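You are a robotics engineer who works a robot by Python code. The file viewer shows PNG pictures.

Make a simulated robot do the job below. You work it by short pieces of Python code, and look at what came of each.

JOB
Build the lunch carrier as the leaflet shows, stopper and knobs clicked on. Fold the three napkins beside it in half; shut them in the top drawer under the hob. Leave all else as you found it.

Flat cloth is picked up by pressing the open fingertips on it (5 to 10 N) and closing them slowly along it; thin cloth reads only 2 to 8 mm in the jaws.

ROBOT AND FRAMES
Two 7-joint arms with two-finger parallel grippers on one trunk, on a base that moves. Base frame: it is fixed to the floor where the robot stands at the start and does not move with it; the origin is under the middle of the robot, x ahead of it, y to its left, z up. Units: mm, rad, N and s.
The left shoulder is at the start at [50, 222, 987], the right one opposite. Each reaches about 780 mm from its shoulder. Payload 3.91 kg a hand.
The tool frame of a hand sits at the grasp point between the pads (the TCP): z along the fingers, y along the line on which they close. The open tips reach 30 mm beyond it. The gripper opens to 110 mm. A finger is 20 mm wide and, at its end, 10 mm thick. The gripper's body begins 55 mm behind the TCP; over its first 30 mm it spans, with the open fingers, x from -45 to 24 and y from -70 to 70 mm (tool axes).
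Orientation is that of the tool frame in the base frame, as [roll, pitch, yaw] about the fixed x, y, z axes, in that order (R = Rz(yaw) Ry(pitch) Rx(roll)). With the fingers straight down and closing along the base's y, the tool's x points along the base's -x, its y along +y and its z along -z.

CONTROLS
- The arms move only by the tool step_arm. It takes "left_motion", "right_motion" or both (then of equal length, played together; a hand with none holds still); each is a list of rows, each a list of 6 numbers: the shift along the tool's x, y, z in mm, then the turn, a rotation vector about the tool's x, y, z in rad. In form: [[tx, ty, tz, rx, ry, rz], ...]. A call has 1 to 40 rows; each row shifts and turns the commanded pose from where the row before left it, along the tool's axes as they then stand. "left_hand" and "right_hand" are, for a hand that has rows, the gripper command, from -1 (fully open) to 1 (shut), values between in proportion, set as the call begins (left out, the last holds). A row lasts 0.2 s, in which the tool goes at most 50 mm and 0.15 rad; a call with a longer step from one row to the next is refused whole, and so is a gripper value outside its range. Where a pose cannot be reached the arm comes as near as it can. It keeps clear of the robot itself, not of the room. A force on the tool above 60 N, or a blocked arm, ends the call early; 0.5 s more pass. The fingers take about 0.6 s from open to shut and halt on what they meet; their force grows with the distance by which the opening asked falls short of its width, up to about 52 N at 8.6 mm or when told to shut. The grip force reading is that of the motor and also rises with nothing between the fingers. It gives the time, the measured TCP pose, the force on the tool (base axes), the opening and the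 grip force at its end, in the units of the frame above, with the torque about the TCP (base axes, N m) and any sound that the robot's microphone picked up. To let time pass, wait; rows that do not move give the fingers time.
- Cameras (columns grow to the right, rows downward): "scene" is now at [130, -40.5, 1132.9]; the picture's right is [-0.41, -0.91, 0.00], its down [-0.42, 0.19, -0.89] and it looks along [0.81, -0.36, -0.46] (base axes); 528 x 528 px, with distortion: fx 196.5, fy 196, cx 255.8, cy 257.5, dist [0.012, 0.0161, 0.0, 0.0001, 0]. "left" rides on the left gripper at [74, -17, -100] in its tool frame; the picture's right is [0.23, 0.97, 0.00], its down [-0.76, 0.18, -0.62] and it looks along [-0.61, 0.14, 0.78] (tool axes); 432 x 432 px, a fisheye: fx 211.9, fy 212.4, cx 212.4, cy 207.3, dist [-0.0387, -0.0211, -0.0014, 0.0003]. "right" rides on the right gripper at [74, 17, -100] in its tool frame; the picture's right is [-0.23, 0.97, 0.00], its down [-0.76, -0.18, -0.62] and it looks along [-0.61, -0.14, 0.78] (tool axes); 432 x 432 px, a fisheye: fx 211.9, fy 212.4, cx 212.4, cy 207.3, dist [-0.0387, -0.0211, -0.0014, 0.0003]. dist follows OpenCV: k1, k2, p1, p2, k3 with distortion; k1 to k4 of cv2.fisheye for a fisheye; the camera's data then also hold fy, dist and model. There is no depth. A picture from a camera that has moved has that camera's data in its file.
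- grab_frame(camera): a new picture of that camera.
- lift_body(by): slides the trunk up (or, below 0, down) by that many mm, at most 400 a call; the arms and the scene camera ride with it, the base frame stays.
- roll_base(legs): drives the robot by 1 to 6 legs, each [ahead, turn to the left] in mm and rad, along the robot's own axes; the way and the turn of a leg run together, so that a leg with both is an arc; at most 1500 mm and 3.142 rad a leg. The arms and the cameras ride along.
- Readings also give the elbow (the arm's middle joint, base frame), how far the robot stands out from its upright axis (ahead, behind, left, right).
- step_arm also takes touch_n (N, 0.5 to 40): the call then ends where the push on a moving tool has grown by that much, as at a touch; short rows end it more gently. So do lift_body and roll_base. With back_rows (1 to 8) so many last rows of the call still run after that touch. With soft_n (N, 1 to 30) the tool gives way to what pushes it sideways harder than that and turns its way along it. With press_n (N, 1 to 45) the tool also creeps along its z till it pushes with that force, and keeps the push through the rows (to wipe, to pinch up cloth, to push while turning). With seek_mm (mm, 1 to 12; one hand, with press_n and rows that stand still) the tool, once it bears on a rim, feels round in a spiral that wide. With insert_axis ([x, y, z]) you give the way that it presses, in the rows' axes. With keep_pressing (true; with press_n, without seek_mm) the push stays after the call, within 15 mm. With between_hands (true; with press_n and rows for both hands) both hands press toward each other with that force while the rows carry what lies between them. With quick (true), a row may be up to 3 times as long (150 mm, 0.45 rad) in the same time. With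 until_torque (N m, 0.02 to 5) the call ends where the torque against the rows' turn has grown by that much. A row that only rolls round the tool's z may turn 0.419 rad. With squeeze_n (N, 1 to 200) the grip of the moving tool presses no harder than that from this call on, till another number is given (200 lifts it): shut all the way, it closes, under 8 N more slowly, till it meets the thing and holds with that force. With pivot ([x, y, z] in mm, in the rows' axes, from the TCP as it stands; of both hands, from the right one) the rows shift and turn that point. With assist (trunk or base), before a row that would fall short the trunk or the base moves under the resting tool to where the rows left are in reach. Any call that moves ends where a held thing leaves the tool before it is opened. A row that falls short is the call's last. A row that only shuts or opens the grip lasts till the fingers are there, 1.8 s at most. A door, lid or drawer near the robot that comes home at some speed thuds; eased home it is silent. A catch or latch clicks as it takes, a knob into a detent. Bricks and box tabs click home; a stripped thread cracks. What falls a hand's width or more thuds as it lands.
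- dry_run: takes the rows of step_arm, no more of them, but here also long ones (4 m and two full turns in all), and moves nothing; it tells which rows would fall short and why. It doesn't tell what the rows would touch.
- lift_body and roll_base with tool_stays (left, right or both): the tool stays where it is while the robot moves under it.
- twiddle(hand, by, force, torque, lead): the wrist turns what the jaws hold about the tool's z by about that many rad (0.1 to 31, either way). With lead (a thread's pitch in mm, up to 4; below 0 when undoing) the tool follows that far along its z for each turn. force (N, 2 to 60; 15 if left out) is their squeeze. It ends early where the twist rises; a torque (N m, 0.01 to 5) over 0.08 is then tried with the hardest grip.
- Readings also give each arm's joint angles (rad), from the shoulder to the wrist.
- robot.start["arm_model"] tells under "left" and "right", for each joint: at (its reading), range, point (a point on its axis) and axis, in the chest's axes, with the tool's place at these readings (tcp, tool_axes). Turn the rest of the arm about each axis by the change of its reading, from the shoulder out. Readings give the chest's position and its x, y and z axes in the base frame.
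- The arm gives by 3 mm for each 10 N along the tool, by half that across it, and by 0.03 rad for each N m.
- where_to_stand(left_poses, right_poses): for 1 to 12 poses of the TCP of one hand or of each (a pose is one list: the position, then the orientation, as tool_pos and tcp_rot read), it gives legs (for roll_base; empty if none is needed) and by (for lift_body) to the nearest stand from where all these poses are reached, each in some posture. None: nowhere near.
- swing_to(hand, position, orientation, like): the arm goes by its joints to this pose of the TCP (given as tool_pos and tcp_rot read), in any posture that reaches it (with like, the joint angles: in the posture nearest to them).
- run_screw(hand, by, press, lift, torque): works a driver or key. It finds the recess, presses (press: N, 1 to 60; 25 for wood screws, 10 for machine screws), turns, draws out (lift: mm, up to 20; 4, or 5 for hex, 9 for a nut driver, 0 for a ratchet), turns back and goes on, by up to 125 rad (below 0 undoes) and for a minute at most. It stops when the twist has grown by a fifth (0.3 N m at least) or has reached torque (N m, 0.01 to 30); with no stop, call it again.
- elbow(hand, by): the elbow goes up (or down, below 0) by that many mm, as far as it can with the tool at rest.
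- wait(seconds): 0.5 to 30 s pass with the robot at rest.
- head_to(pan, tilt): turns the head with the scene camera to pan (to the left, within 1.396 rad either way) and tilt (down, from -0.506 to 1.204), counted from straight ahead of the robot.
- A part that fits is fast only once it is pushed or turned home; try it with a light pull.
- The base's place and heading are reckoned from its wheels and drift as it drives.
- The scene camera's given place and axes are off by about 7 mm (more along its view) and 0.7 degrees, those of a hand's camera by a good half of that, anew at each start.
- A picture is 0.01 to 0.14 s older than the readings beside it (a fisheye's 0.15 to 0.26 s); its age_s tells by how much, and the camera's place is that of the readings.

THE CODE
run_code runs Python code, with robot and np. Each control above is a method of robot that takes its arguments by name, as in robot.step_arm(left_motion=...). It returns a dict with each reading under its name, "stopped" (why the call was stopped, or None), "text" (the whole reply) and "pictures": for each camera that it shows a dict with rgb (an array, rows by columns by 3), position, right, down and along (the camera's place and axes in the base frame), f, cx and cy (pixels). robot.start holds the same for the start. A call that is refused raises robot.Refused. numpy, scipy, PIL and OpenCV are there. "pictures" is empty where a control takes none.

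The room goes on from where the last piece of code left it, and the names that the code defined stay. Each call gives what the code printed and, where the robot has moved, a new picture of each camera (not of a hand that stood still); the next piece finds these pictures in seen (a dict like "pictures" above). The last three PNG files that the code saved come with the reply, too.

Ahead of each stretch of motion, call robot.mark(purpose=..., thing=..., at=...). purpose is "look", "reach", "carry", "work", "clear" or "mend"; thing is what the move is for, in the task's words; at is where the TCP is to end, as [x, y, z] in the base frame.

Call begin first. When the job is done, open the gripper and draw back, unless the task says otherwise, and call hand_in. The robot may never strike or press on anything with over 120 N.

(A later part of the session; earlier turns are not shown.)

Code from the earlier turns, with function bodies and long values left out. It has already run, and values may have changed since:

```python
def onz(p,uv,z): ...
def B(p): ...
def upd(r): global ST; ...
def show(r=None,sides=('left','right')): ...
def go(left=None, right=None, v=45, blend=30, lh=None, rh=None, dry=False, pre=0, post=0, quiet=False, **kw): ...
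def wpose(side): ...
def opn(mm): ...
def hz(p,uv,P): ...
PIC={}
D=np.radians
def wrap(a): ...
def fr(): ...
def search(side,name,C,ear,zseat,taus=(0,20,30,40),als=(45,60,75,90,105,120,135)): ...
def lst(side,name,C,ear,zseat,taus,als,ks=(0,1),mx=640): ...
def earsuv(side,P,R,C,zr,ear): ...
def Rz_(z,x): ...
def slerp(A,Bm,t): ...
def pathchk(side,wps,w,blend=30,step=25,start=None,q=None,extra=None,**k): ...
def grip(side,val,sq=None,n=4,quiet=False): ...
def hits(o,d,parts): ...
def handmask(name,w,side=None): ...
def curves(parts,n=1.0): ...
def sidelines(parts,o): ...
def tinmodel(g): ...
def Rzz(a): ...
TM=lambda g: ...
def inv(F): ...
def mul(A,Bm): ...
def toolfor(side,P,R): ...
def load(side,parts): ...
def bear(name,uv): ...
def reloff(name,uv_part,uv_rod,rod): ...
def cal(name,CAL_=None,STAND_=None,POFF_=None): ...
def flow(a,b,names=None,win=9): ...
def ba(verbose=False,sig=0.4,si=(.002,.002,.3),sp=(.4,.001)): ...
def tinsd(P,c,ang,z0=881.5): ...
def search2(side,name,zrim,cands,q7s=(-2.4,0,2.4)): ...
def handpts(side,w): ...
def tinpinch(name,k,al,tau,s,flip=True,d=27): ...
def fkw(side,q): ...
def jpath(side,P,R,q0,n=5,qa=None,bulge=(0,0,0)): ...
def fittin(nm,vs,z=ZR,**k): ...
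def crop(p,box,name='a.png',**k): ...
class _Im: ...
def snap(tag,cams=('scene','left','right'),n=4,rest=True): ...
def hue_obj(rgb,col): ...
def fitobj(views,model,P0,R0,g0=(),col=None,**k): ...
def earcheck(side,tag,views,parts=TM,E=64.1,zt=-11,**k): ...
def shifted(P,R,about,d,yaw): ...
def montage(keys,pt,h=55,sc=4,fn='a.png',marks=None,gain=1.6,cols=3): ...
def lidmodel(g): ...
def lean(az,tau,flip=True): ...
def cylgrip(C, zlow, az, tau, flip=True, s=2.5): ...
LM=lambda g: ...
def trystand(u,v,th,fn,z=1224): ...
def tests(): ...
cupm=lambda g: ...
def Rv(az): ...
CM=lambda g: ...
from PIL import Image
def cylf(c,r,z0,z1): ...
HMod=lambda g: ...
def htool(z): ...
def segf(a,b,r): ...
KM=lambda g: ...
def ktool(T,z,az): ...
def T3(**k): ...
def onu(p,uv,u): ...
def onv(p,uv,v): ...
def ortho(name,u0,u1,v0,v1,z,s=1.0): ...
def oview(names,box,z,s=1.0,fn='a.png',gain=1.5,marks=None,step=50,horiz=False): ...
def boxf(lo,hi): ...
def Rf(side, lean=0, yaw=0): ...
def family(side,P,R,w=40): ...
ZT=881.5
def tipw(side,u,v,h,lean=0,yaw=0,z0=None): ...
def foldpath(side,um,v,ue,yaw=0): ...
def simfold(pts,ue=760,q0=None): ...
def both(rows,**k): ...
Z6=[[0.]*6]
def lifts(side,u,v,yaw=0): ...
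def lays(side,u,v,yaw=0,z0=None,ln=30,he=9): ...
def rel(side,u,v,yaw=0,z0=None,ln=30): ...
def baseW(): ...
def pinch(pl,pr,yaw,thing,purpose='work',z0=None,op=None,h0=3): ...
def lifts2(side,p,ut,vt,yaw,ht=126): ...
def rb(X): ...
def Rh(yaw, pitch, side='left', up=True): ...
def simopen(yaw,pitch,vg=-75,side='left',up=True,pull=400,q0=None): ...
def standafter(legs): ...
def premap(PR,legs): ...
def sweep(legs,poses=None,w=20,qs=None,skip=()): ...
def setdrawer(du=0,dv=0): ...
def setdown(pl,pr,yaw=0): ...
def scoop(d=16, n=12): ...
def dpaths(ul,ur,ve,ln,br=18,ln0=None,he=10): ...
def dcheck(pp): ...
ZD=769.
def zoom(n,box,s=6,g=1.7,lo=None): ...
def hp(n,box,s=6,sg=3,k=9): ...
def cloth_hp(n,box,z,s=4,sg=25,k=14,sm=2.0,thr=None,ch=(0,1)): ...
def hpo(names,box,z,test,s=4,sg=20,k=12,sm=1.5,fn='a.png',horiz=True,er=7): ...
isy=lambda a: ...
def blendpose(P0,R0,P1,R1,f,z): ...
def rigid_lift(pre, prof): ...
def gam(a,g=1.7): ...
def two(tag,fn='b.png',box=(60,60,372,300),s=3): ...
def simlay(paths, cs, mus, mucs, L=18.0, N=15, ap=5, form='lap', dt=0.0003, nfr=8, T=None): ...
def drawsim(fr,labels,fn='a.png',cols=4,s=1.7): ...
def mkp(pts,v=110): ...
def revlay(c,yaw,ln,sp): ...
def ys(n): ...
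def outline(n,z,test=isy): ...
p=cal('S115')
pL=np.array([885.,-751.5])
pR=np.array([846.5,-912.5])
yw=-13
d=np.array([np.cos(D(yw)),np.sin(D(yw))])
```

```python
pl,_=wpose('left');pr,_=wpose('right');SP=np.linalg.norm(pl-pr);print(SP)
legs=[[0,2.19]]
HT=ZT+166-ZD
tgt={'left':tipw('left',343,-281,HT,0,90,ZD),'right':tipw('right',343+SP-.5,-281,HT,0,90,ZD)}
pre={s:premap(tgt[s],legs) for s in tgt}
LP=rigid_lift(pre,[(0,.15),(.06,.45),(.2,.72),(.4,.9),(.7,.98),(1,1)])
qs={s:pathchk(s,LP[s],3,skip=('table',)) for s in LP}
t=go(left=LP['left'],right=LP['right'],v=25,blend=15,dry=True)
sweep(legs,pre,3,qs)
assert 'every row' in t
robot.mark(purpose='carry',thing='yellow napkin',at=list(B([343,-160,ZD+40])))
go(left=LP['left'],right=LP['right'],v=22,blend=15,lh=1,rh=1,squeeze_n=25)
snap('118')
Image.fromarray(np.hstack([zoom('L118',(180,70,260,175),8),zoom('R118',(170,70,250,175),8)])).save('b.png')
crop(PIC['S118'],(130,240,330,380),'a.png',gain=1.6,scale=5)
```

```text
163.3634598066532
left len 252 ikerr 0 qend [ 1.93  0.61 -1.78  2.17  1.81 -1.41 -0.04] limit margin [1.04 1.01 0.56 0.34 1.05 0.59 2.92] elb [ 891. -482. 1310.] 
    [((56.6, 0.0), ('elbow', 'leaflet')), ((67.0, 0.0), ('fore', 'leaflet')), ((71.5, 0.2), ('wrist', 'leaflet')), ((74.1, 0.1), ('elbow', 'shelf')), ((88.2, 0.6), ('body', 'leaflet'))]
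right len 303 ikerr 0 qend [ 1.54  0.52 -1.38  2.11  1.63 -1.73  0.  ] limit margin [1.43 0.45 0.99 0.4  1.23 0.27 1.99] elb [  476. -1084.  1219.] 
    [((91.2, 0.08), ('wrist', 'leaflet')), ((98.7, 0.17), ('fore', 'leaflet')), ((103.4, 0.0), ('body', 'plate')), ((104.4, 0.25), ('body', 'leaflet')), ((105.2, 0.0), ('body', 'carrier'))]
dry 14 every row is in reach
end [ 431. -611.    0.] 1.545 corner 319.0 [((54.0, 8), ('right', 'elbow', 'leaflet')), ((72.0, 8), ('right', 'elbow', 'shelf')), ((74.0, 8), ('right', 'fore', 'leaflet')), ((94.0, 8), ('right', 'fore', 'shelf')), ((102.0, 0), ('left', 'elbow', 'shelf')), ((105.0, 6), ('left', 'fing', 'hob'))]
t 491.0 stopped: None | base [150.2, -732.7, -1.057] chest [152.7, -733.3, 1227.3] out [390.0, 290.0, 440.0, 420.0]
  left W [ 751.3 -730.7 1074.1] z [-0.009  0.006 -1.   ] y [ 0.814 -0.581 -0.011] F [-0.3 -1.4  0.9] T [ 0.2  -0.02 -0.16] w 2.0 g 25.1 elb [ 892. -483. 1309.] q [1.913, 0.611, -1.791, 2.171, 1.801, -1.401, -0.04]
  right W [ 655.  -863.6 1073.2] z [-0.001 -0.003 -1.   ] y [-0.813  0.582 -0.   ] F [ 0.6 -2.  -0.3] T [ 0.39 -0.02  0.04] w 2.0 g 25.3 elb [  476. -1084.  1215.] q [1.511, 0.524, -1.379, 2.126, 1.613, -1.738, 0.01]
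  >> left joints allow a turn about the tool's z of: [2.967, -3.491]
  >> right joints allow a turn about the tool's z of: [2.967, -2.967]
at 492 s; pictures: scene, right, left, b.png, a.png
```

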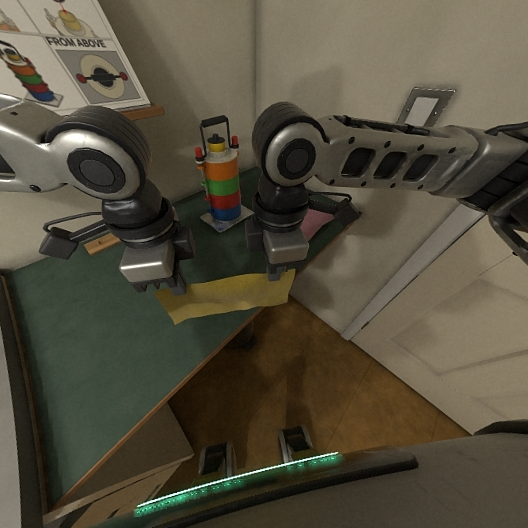

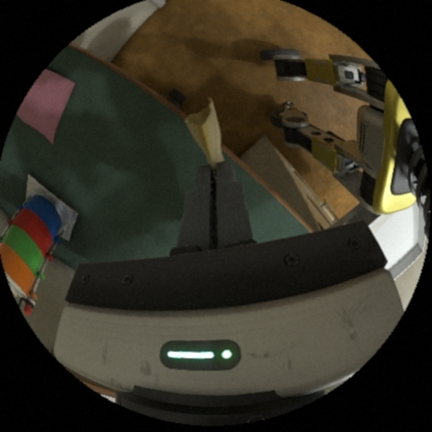

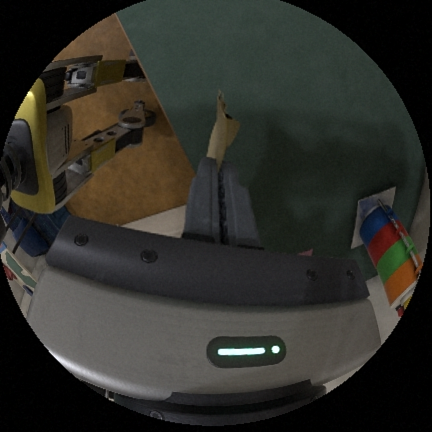

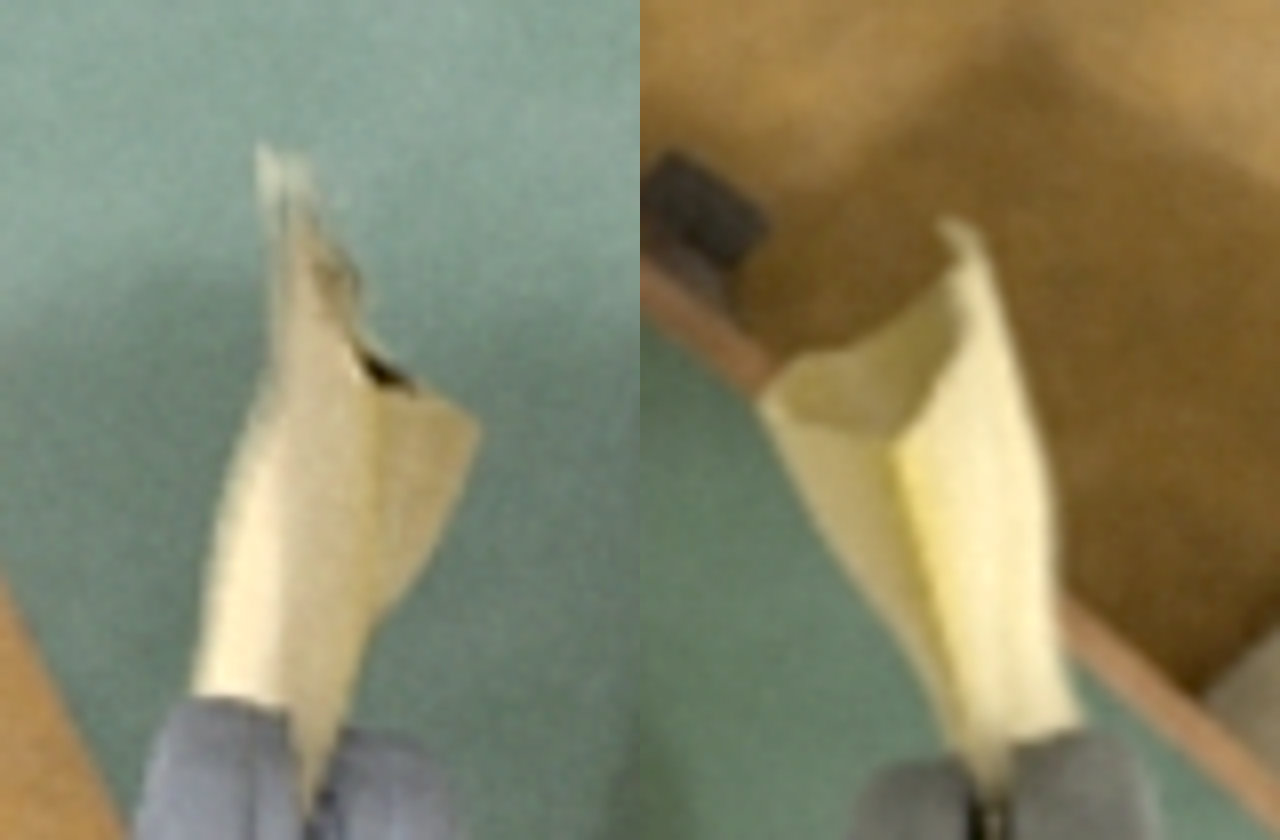

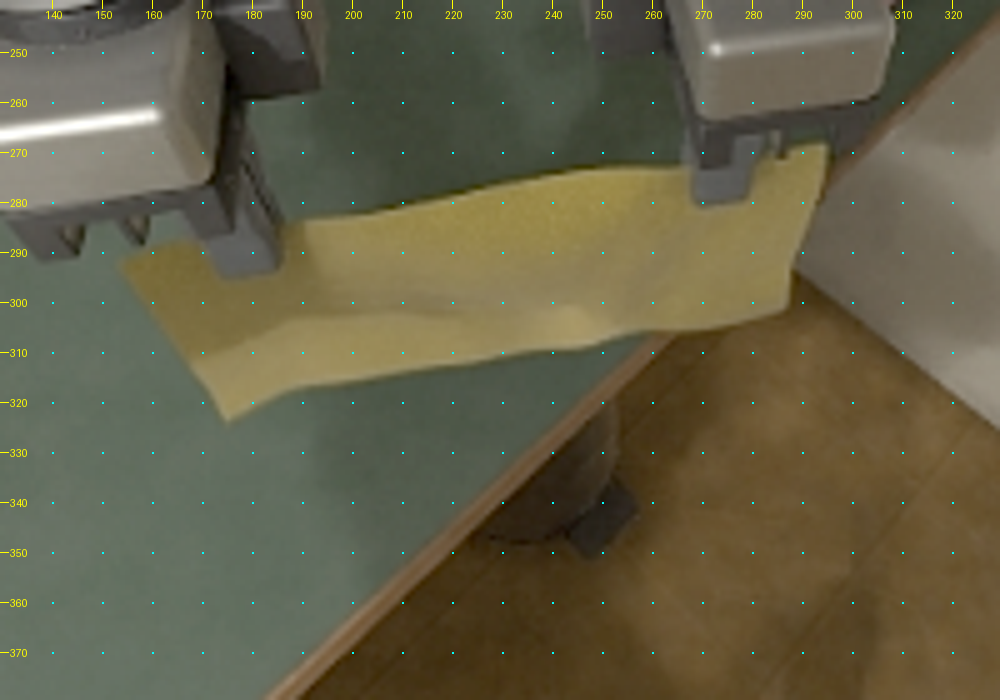

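```python
for s,c,lg,Sl in (('left','L118',(180+275/8,70+145/8),(174.8,324)),('right','R118',(170+(945-640)/8,70+215/8),(287,301))):
    P,R=wpose(s);tip=P+30*R[:,2]
    X=T3(**{c:lg,'S118':Sl});print(s,X,'tool',((X[0]-tip)@R).round(1))
sweep(legs,w=3)
r=upd(robot.roll_base(legs=legs));show(r);print(baseW())
upd(robot.wait(seconds=.5));snap('119',rest=False)
Image.fromarray(np.hstack([zoom('L119',(180,70,260,175),8),zoom('R119',(170,70,250,175),8)])).save('b.png')
oview(['S119','L119','R119'],(200,680,-420,120),ZD+1,1.2,'a.png',gain=1.6,horiz=True)
```

```text
left (array([ 768.658, -689.762,  933.665]), [1.4, 0.9]) tool [ 43.   -8.2 110.5]
right (array([ 630.194, -895.48 ,  939.328]), [0.2, 0.1]) tool [ 40.1   1.9 104. ]
end [ 431. -611.    0.] 1.545 corner 319.0 [((52.0, 8), ('right', 'elbow', 'leaflet')), ((71.0, 8), ('right', 'elbow', 'shelf')), ((72.0, 8), ('right', 'fore', 'leaflet')), ((93.0, 8), ('right', 'fore', 'shelf')), ((100.0, 0), ('left', 'elbow', 'shelf')), ((102.0, 6), ('left', 'fing', 'hob'))]
t 498.4 stopped: None | base [148.4, -732.1, 1.148] chest [152.5, -733.1, 1227.2] out [390.0, 290.0, 440.0, 410.0]
  left W [ 343.5 -282.7 1074.9] z [-0.007 -0.009 -1.   ] y [-0.005  1.    -0.009] F [ 0.7 -0.9  0.1] T [ 0.09  0.18 -0.16] w 2.0 g 25.4 elb [  62. -313. 1309.] q [1.915, 0.607, -1.789, 2.169, 1.803, -1.408, -0.04]
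  right W [ 507.7 -282.4 1073.1] z [ 0.003 -0.    -1.   ] y [ 0.005 -1.     0.   ] F [ 1.3  2.5 -1. ] T [-0.21  0.28 -0.17] w 2.0 g 25.1 elb [ 792. -298. 1215.] q [1.511, 0.522, -1.379, 2.122, 1.613, -1.738, 0.009]
(array([ 429.146, -611.413,    0.   ]), 1.5599999999999998)
at 499 s; pictures: scene, right, left, b.png, a.png
```

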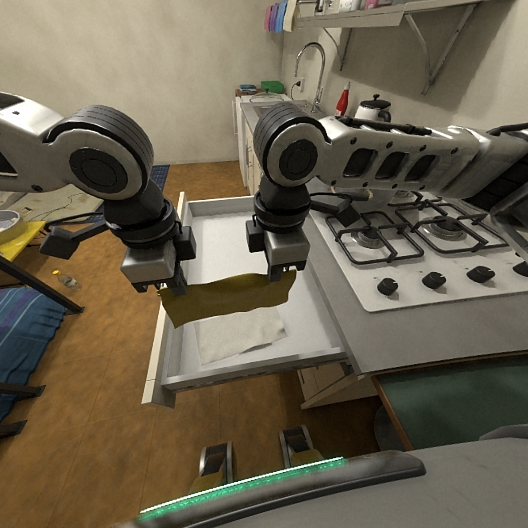

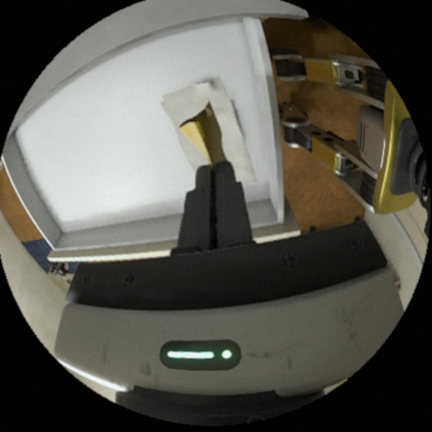

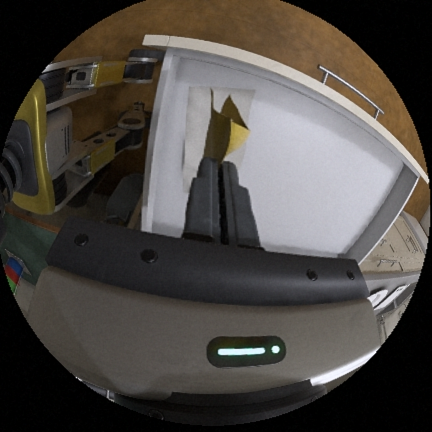

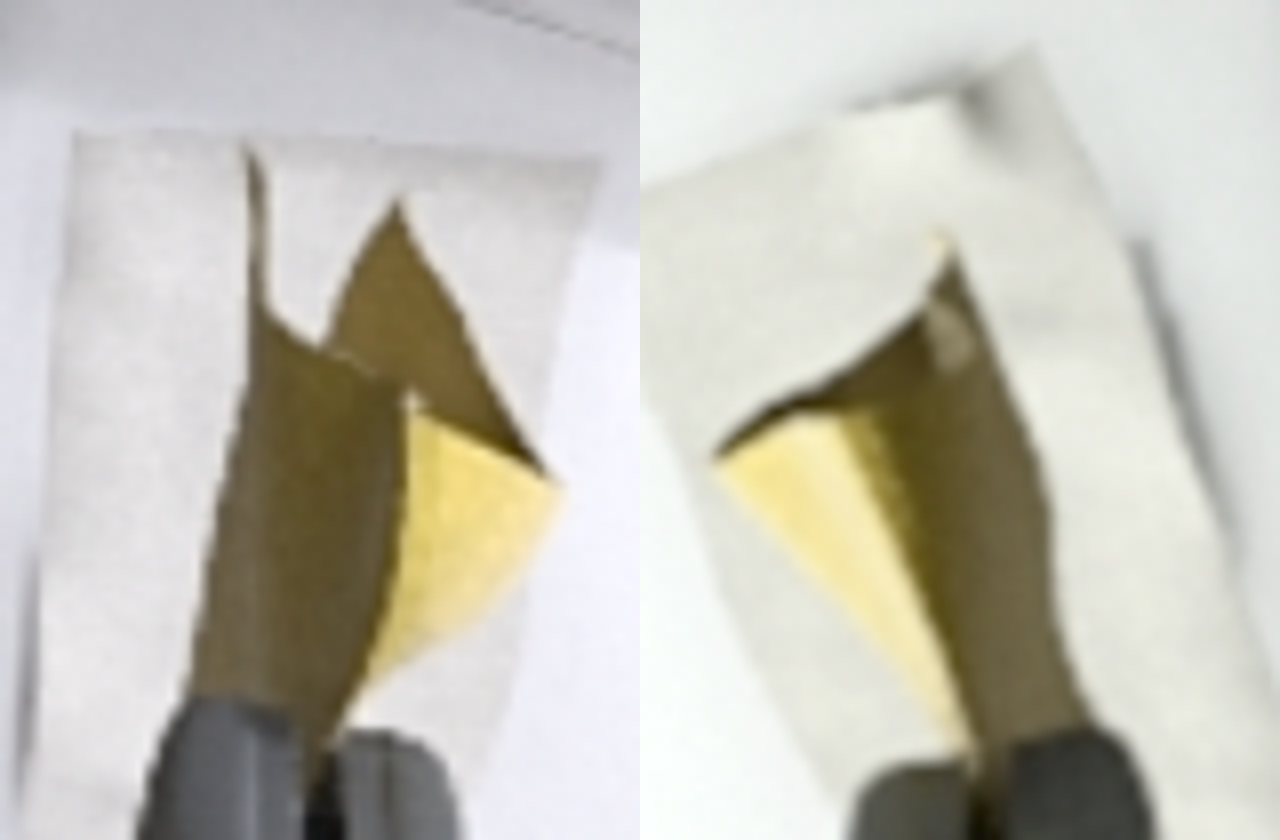

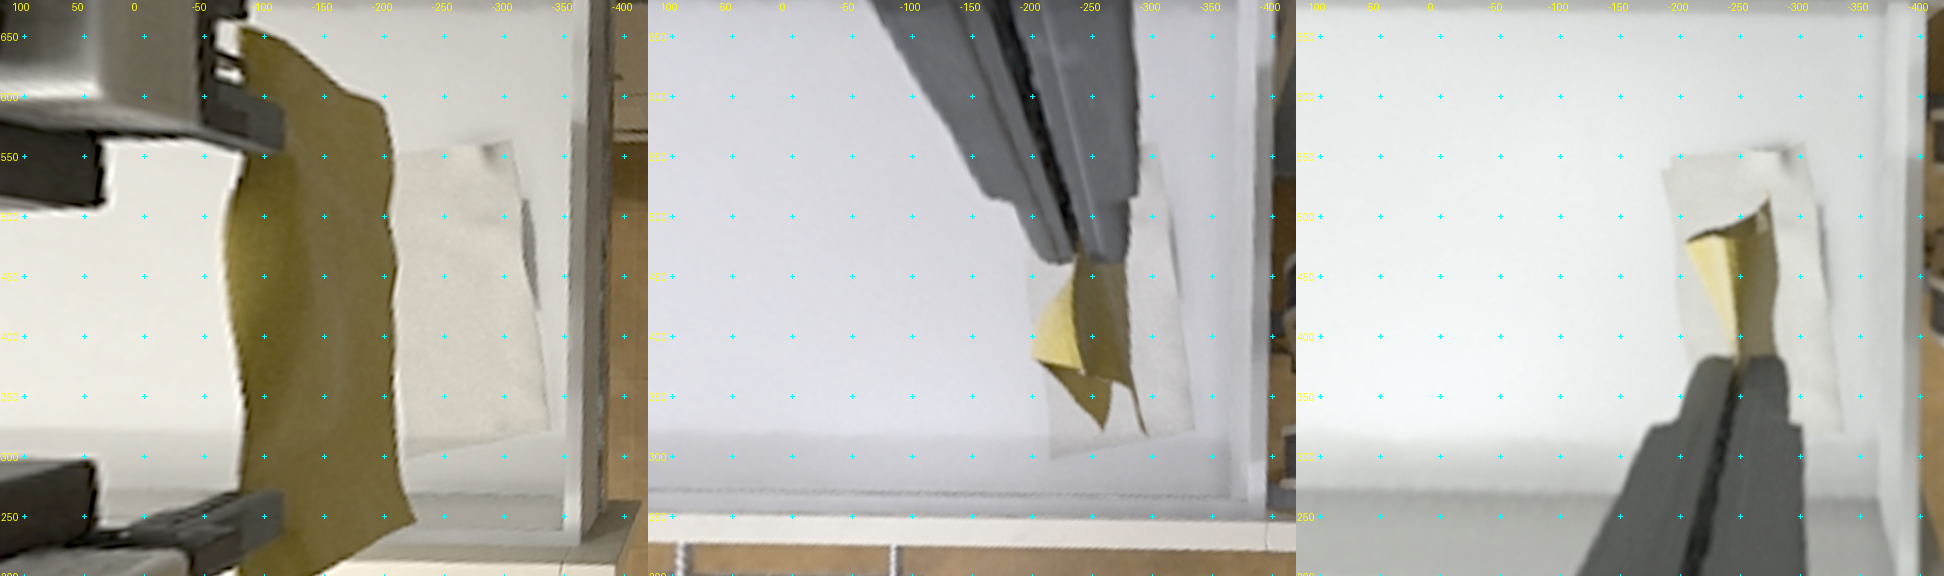

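```python
for ln,ln0 in ((12,18),(20,20),(28,20)):
    print('lean',ln);pp=dpaths(347,347+SP-.5,-158,ln,br=22,ln0=ln0);dcheck(pp)
```

```text
lean 12
left len 478 ikerr 0 qend [ 1.37  0.37 -2.1   1.56  1.1  -0.94 -0.1 ] limit margin [1.05 0.7  0.46 0.34 1.06 0.6  2.49] elb [ 123. -281. 1160.] 
    [((21.4, 1.0), ('cam', 'panel')), ((39.2, 1.0), ('cam', 'dfront')), ((63.0, 1.0), ('body', 'dfront')), ((73.4, 1.0), ('body', 'panel')), ((77.0, 0.77), ('fing', 'dfront'))]
left len 187 ikerr 0 qend [ 1.67  0.48 -1.9   1.71  1.62 -1.27 -0.35] limit margin [1.3  0.78 0.45 0.75 1.24 0.73 2.65] elb [  95. -284. 1247.] 
    [((21.4, 0.0), ('cam', 'panel')), ((39.2, 0.0), ('cam', 'dfront')), ((63.0, 0.0), ('body', 'dfront')), ((73.4, 0.0), ('body', 'panel')), ((77.0, 0.16), ('fing', 'dfront'))]
right len 477 ikerr 0 qend [ 1.1   0.39 -1.71  1.51  0.92 -1.17 -0.28] limit margin [1.46 0.67 0.85 0.39 1.25 0.27 2.4 ] elb [ 756. -316. 1096.] 
    [((23.9, 1.0), ('cam', 'counter')), ((73.7, 0.96), ('elbow', 'pothandle')), ((74.1, 1.0), ('fore', 'hob')), ((75.4, 0.9), ('cam', 'hob')), ((84.5, 0.92), ('fore', 'pothandle'))]
right len 187 ikerr 0 qend [ 1.36  0.44 -1.51  1.66  1.38 -1.56 -0.38] limit margin [1.6  0.79 0.84 0.8  1.48 0.45 2.63] elb [ 770. -294. 1171.] 
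    [((23.9, 0.0), ('cam', 'counter')), ((73.8, 0.1), ('fore', 'hob')), ((73.9, 0.0), ('elbow', 'pothandle')), ((75.4, 0.0), ('cam', 'hob')), ((90.2, 0.29), ('fore', 'pothandle'))]
dry 24 every row is in reach
lean 20
left len 480 ikerr 0 qend [ 1.35  0.39 -2.13  1.65  0.83 -0.96  0.11] limit margin [1.05 0.72 0.44 0.34 1.06 0.6  2.55] elb [ 118. -284. 1154.] 
    [((16.3, 1.0), ('cam', 'panel')), ((29.7, 1.0), ('cam', 'dfront')), ((63.0, 0.96), ('body', 'dfront')), ((71.3, 1.0), ('body', 'panel')), ((77.0, 0.77), ('fing', 'dfront'))]
left len 189 ikerr 0 qend [ 1.66  0.48 -1.89  1.71  1.61 -1.28 -0.35] limit margin [1.31 0.79 0.43 0.67 1.25 0.72 2.65] elb [  94. -284. 1245.] 
    [((16.3, 0.0), ('cam', 'panel')), ((29.7, 0.0), ('cam', 'dfront')), ((63.0, 0.0), ('body', 'dfront')), ((71.3, 0.0), ('body', 'panel')), ((77.0, 0.19), ('fing', 'dfront'))]
right len 479 ikerr 0 qend [ 1.07  0.42 -1.75  1.61  0.71 -1.16 -0.13] limit margin [1.46 0.68 0.81 0.39 1.25 0.27 2.44] elb [ 764. -322. 1091.] 
    [((21.8, 1.0), ('cam', 'counter')), ((66.2, 1.0), ('fore', 'hob')), ((72.9, 1.0), ('cam', 'cab')), ((74.5, 0.94), ('elbow', 'pothandle')), ((75.4, 0.9), ('cam', 'hob'))]
right len 189 ikerr 0 qend [ 1.36  0.44 -1.5   1.66  1.38 -1.57 -0.38] limit margin [1.61 0.82 0.81 0.72 1.49 0.44 2.62] elb [ 770. -295. 1169.] 
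    [((21.8, 0.0), ('cam', 'counter')), ((66.0, 0.1), ('fore', 'hob')), ((72.9, 0.0), ('cam', 'cab')), ((75.4, 0.0), ('cam', 'hob')), ((79.5, 0.19), ('elbow', 'pothandle'))]
dry 24 every row is in reach
lean 28
left len 484 ikerr 0 qend [ 1.3   0.4  -2.14  1.72  0.58 -1.03  0.28] limit margin [1.05 0.72 0.43 0.34 1.06 0.6  2.55] elb [ 115. -288. 1142.] 
    [((7.7, 1.0), ('cam', 'panel')), ((18.3, 1.0), ('cam', 'dfront')), ((63.0, 0.93), ('body', 'dfront')), ((69.1, 1.0), ('body', 'panel')), ((77.0, 0.76), ('fing', 'dfront'))]
left len 222 ikerr 0 qend [ 1.64  0.49 -1.87  1.71  1.6  -1.3  -0.35] limit margin [1.32 0.8  0.42 0.61 1.26 0.71 2.65] elb [  93. -284. 1241.] 
    [((7.7, 0.0), ('cam', 'panel')), ((18.3, 0.0), ('cam', 'dfront')), ((63.0, 0.0), ('body', 'dfront')), ((69.1, 0.0), ('body', 'panel')), ((77.0, 0.19), ('fing', 'dfront'))]
right len 483 ikerr 0 qend [ 1.04  0.44 -1.78  1.68  0.49 -1.17  0.  ] limit margin [1.46 0.69 0.78 0.39 1.25 0.27 2.44] elb [ 769. -329. 1082.] 
    [((21.4, 0.97), ('cam', 'counter')), ((56.0, 1.0), ('fore', 'hob')), ((66.2, 1.0), ('fore', 'counter')), ((67.0, 1.0), ('cam', 'cab')), ((75.3, 0.91), ('elbow', 'pothandle'))]
right len 222 ikerr 0 qend [ 1.34  0.44 -1.48  1.66  1.37 -1.58 -0.38] limit margin [1.62 0.84 0.77 0.65 1.5  0.43 2.62] elb [ 770. -295. 1166.] 
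    [((21.4, 0.0), ('cam', 'counter')), ((55.6, 0.08), ('fore', 'hob')), ((66.2, 0.0), ('fore', 'counter')), ((67.0, 0.0), ('cam', 'cab')), ((75.2, 0.16), ('elbow', 'hob'))]
dry 25 every row is in reach
at 499 s; pictures: scene
```

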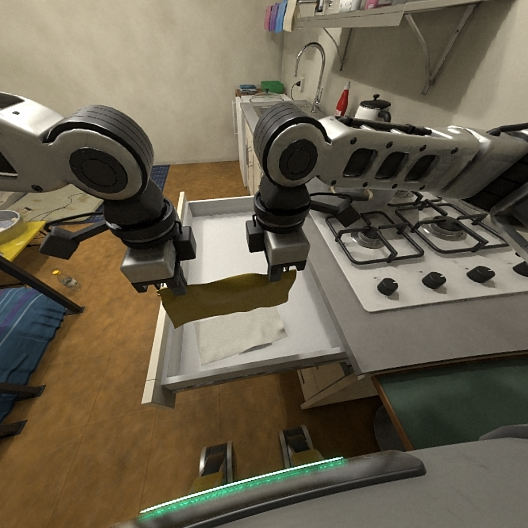

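```python
oview(['S119','L119'],(170,300,-420,0),876,2,'a.png',gain=1.3,horiz=True,step=25)
oview(['S119','R119'],(580,720,-420,0),910,2,'b.png',gain=1.3,horiz=True,step=25)
```

```text
at 499 s; pictures: a.png, b.png
```

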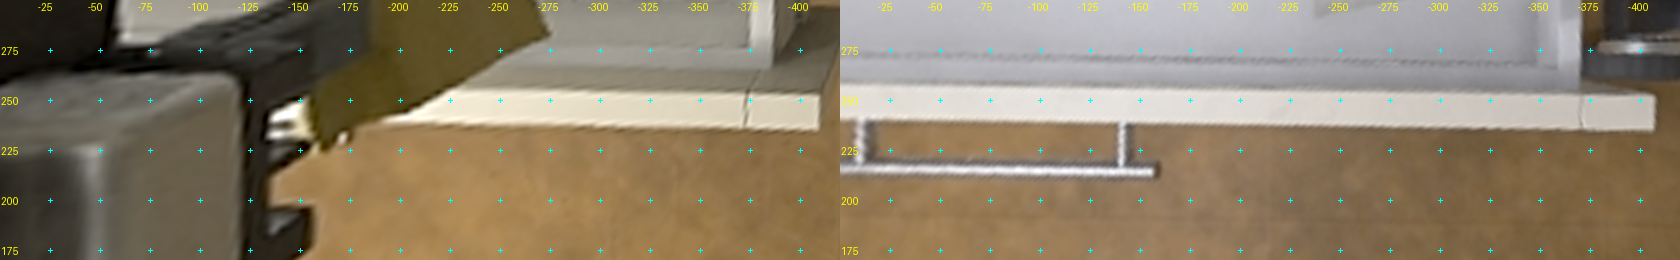

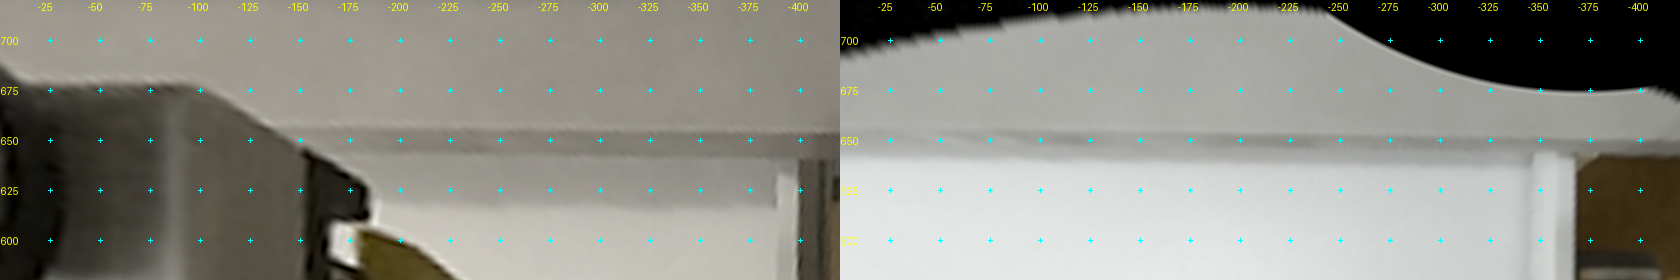

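```python
pp=dpaths(358,358+SP-.5,-158,18,br=22,ln0=20)
t=go(left=sum(pp['left'],[]),right=sum(pp['right'],[]),dry=True,v=30,blend=6);assert 'every row' in t
robot.mark(purpose='carry',thing='yellow napkin',at=list(B(pp['left'][1][-1][0])))
go(left=pp['left'][0],right=pp['right'][0],v=26,post=2,quiet=True)
go(left=pp['left'][1],right=pp['right'][1],v=15,blend=8)
snap('120',n=6)
oview(['S120','L120','R120'],(260,620,-260,40),ZD+1,2,'a.png',gain=1.2,horiz=True)
two('120',box=(20,60,412,330),s=2)
```

```text
dry 24 every row is in reach
t 505.6 stopped: None | base [148.4, -732.1, 1.146] chest [152.6, -733.2, 1226.1] out [480.0, 290.0, 380.0, 400.0]
  left W [ 357.7 -167.3  807.8] z [-0.003  0.306 -0.952] y [0.001 0.952 0.306] F [-1.9  1.1 -0.3] T [-0.19 -0.15 -0.23] w 2.0 g 24.8 elb [ 128. -280. 1154.] q [1.351, 0.358, -2.11, 1.616, 0.915, -0.969, 0.059]
  right W [ 521.1 -167.5  807.8] z [-0.004  0.306 -0.952] y [-0.003 -0.952 -0.306] F [1.4 2.3 0.3] T [-0.14  0.19  0.23] w 2.0 g 24.8 elb [ 774. -327. 1089.] q [1.061, 0.456, -1.712, 1.609, 0.754, -1.162, -0.199]
  >> left joints allow a turn about the tool's z of: [3.316, -4.014]
  >> right joints allow a turn about the tool's z of: [4.189, -3.316]
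at 506 s; pictures: scene, right, left, a.png, b.png
```

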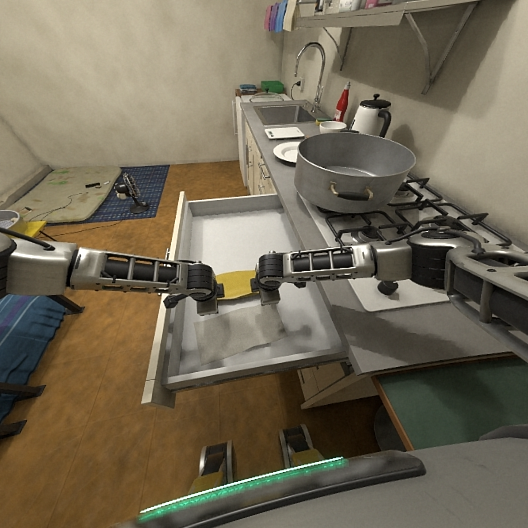

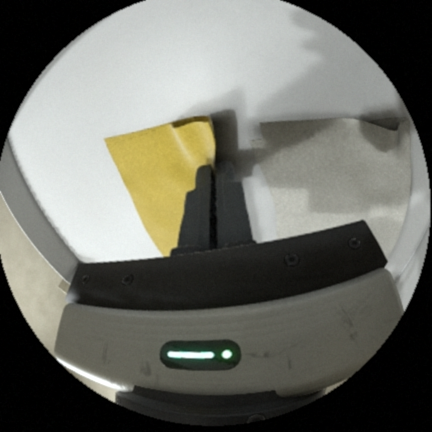

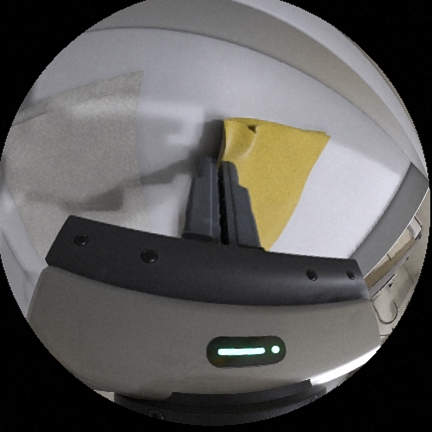

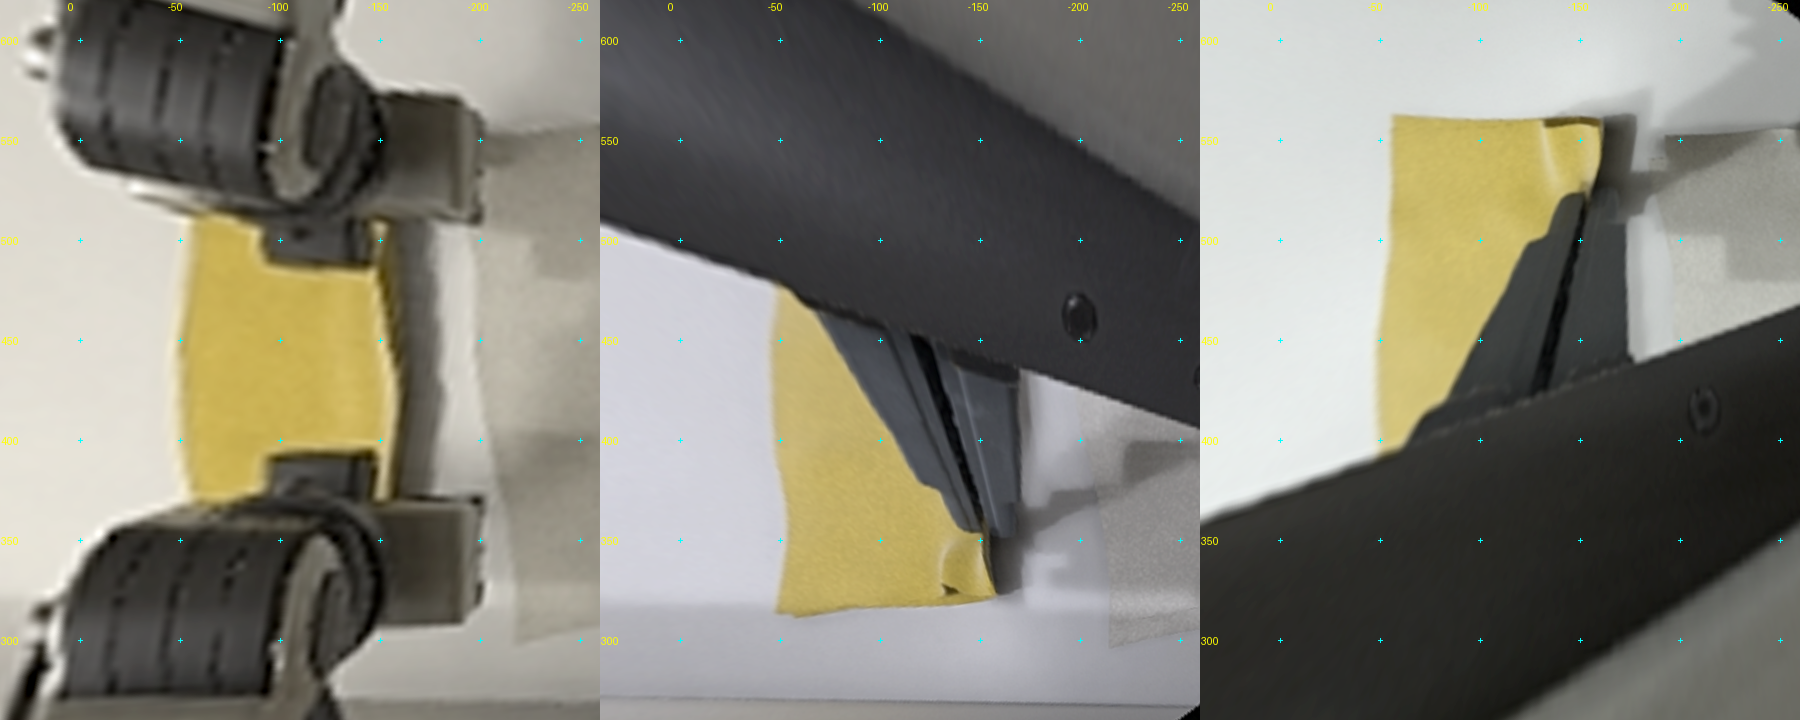

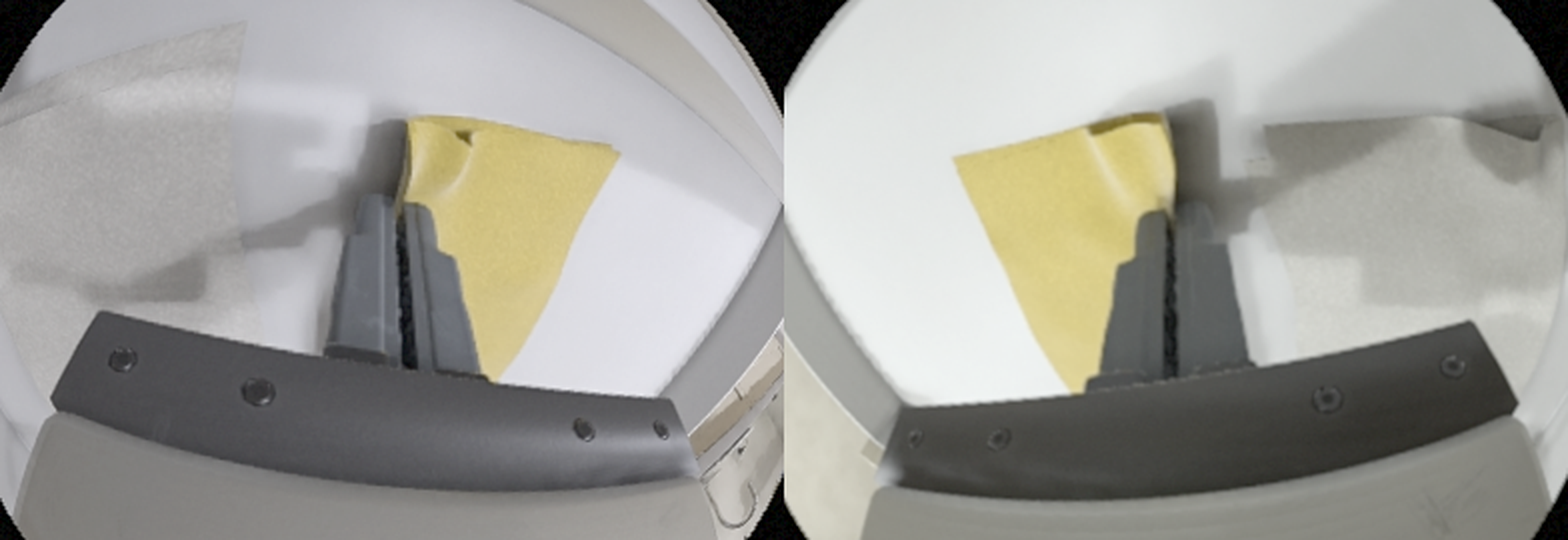

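```python
robot.mark(purpose='clear',thing='yellow napkin',at=list(B(pp['left'][2][-1][0])))
relw={s:[tipw(s,u,-158-7,10,20,90,ZD),tipw(s,u,-158-24,12,20,90,ZD)] for s,u in (('left',358),('right',358+SP-.5))}
go(left=relw['left'],right=relw['right'],v=7,blend=2,lh=opn(18),rh=opn(18),pre=2,squeeze_n=200,quiet=True)
upw={s:[tipw(s,u,-184,45,16,90,ZD),tipw(s,u,-190,110,6,90,ZD)] for s,u in (('left',358),('right',358+SP-.5))}
go(left=upw['left'],right=upw['right'],v=25,blend=10)
snap('121',n=6)
oview(['S121','L121','R121'],(260,620,-260,40),ZD+1,2,'a.png',gain=1.2,horiz=True)
two('121',box=(20,60,412,330),s=2)
```

```text
t 509.9 stopped: None | base [148.4, -732.1, 1.146] chest [152.6, -733.2, 1227.4] out [470.0, 290.0, 400.0, 410.0]
  left W [ 358.2 -194.   908.8] z [-0.002  0.108 -0.994] y [0.004 0.994 0.108] F [-0.9  1.6  0.8] T [-0.17 -0.27 -0.24] w 18.0 g 0.1 elb [ 104. -280. 1217.] q [1.564, 0.447, -2.002, 1.803, 1.34, -1.136, -0.131]
  right W [ 520.1 -193.4  909.5] z [ 0.002  0.106 -0.994] y [ 0.    -0.994 -0.106] F [ 0.5  1.5 -0.9] T [-0.11 -0.   -0.09] w 18.0 g 0.1 elb [ 788. -313. 1138.] q [1.232, 0.511, -1.59, 1.791, 1.136, -1.429, -0.272]
  >> left joints allow a turn about the tool's z of: [2.793, -3.84]
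  >> right joints allow a turn about the tool's z of: [3.84, -2.793]
at 510 s; pictures: scene, right, left, a.png, b.png
```

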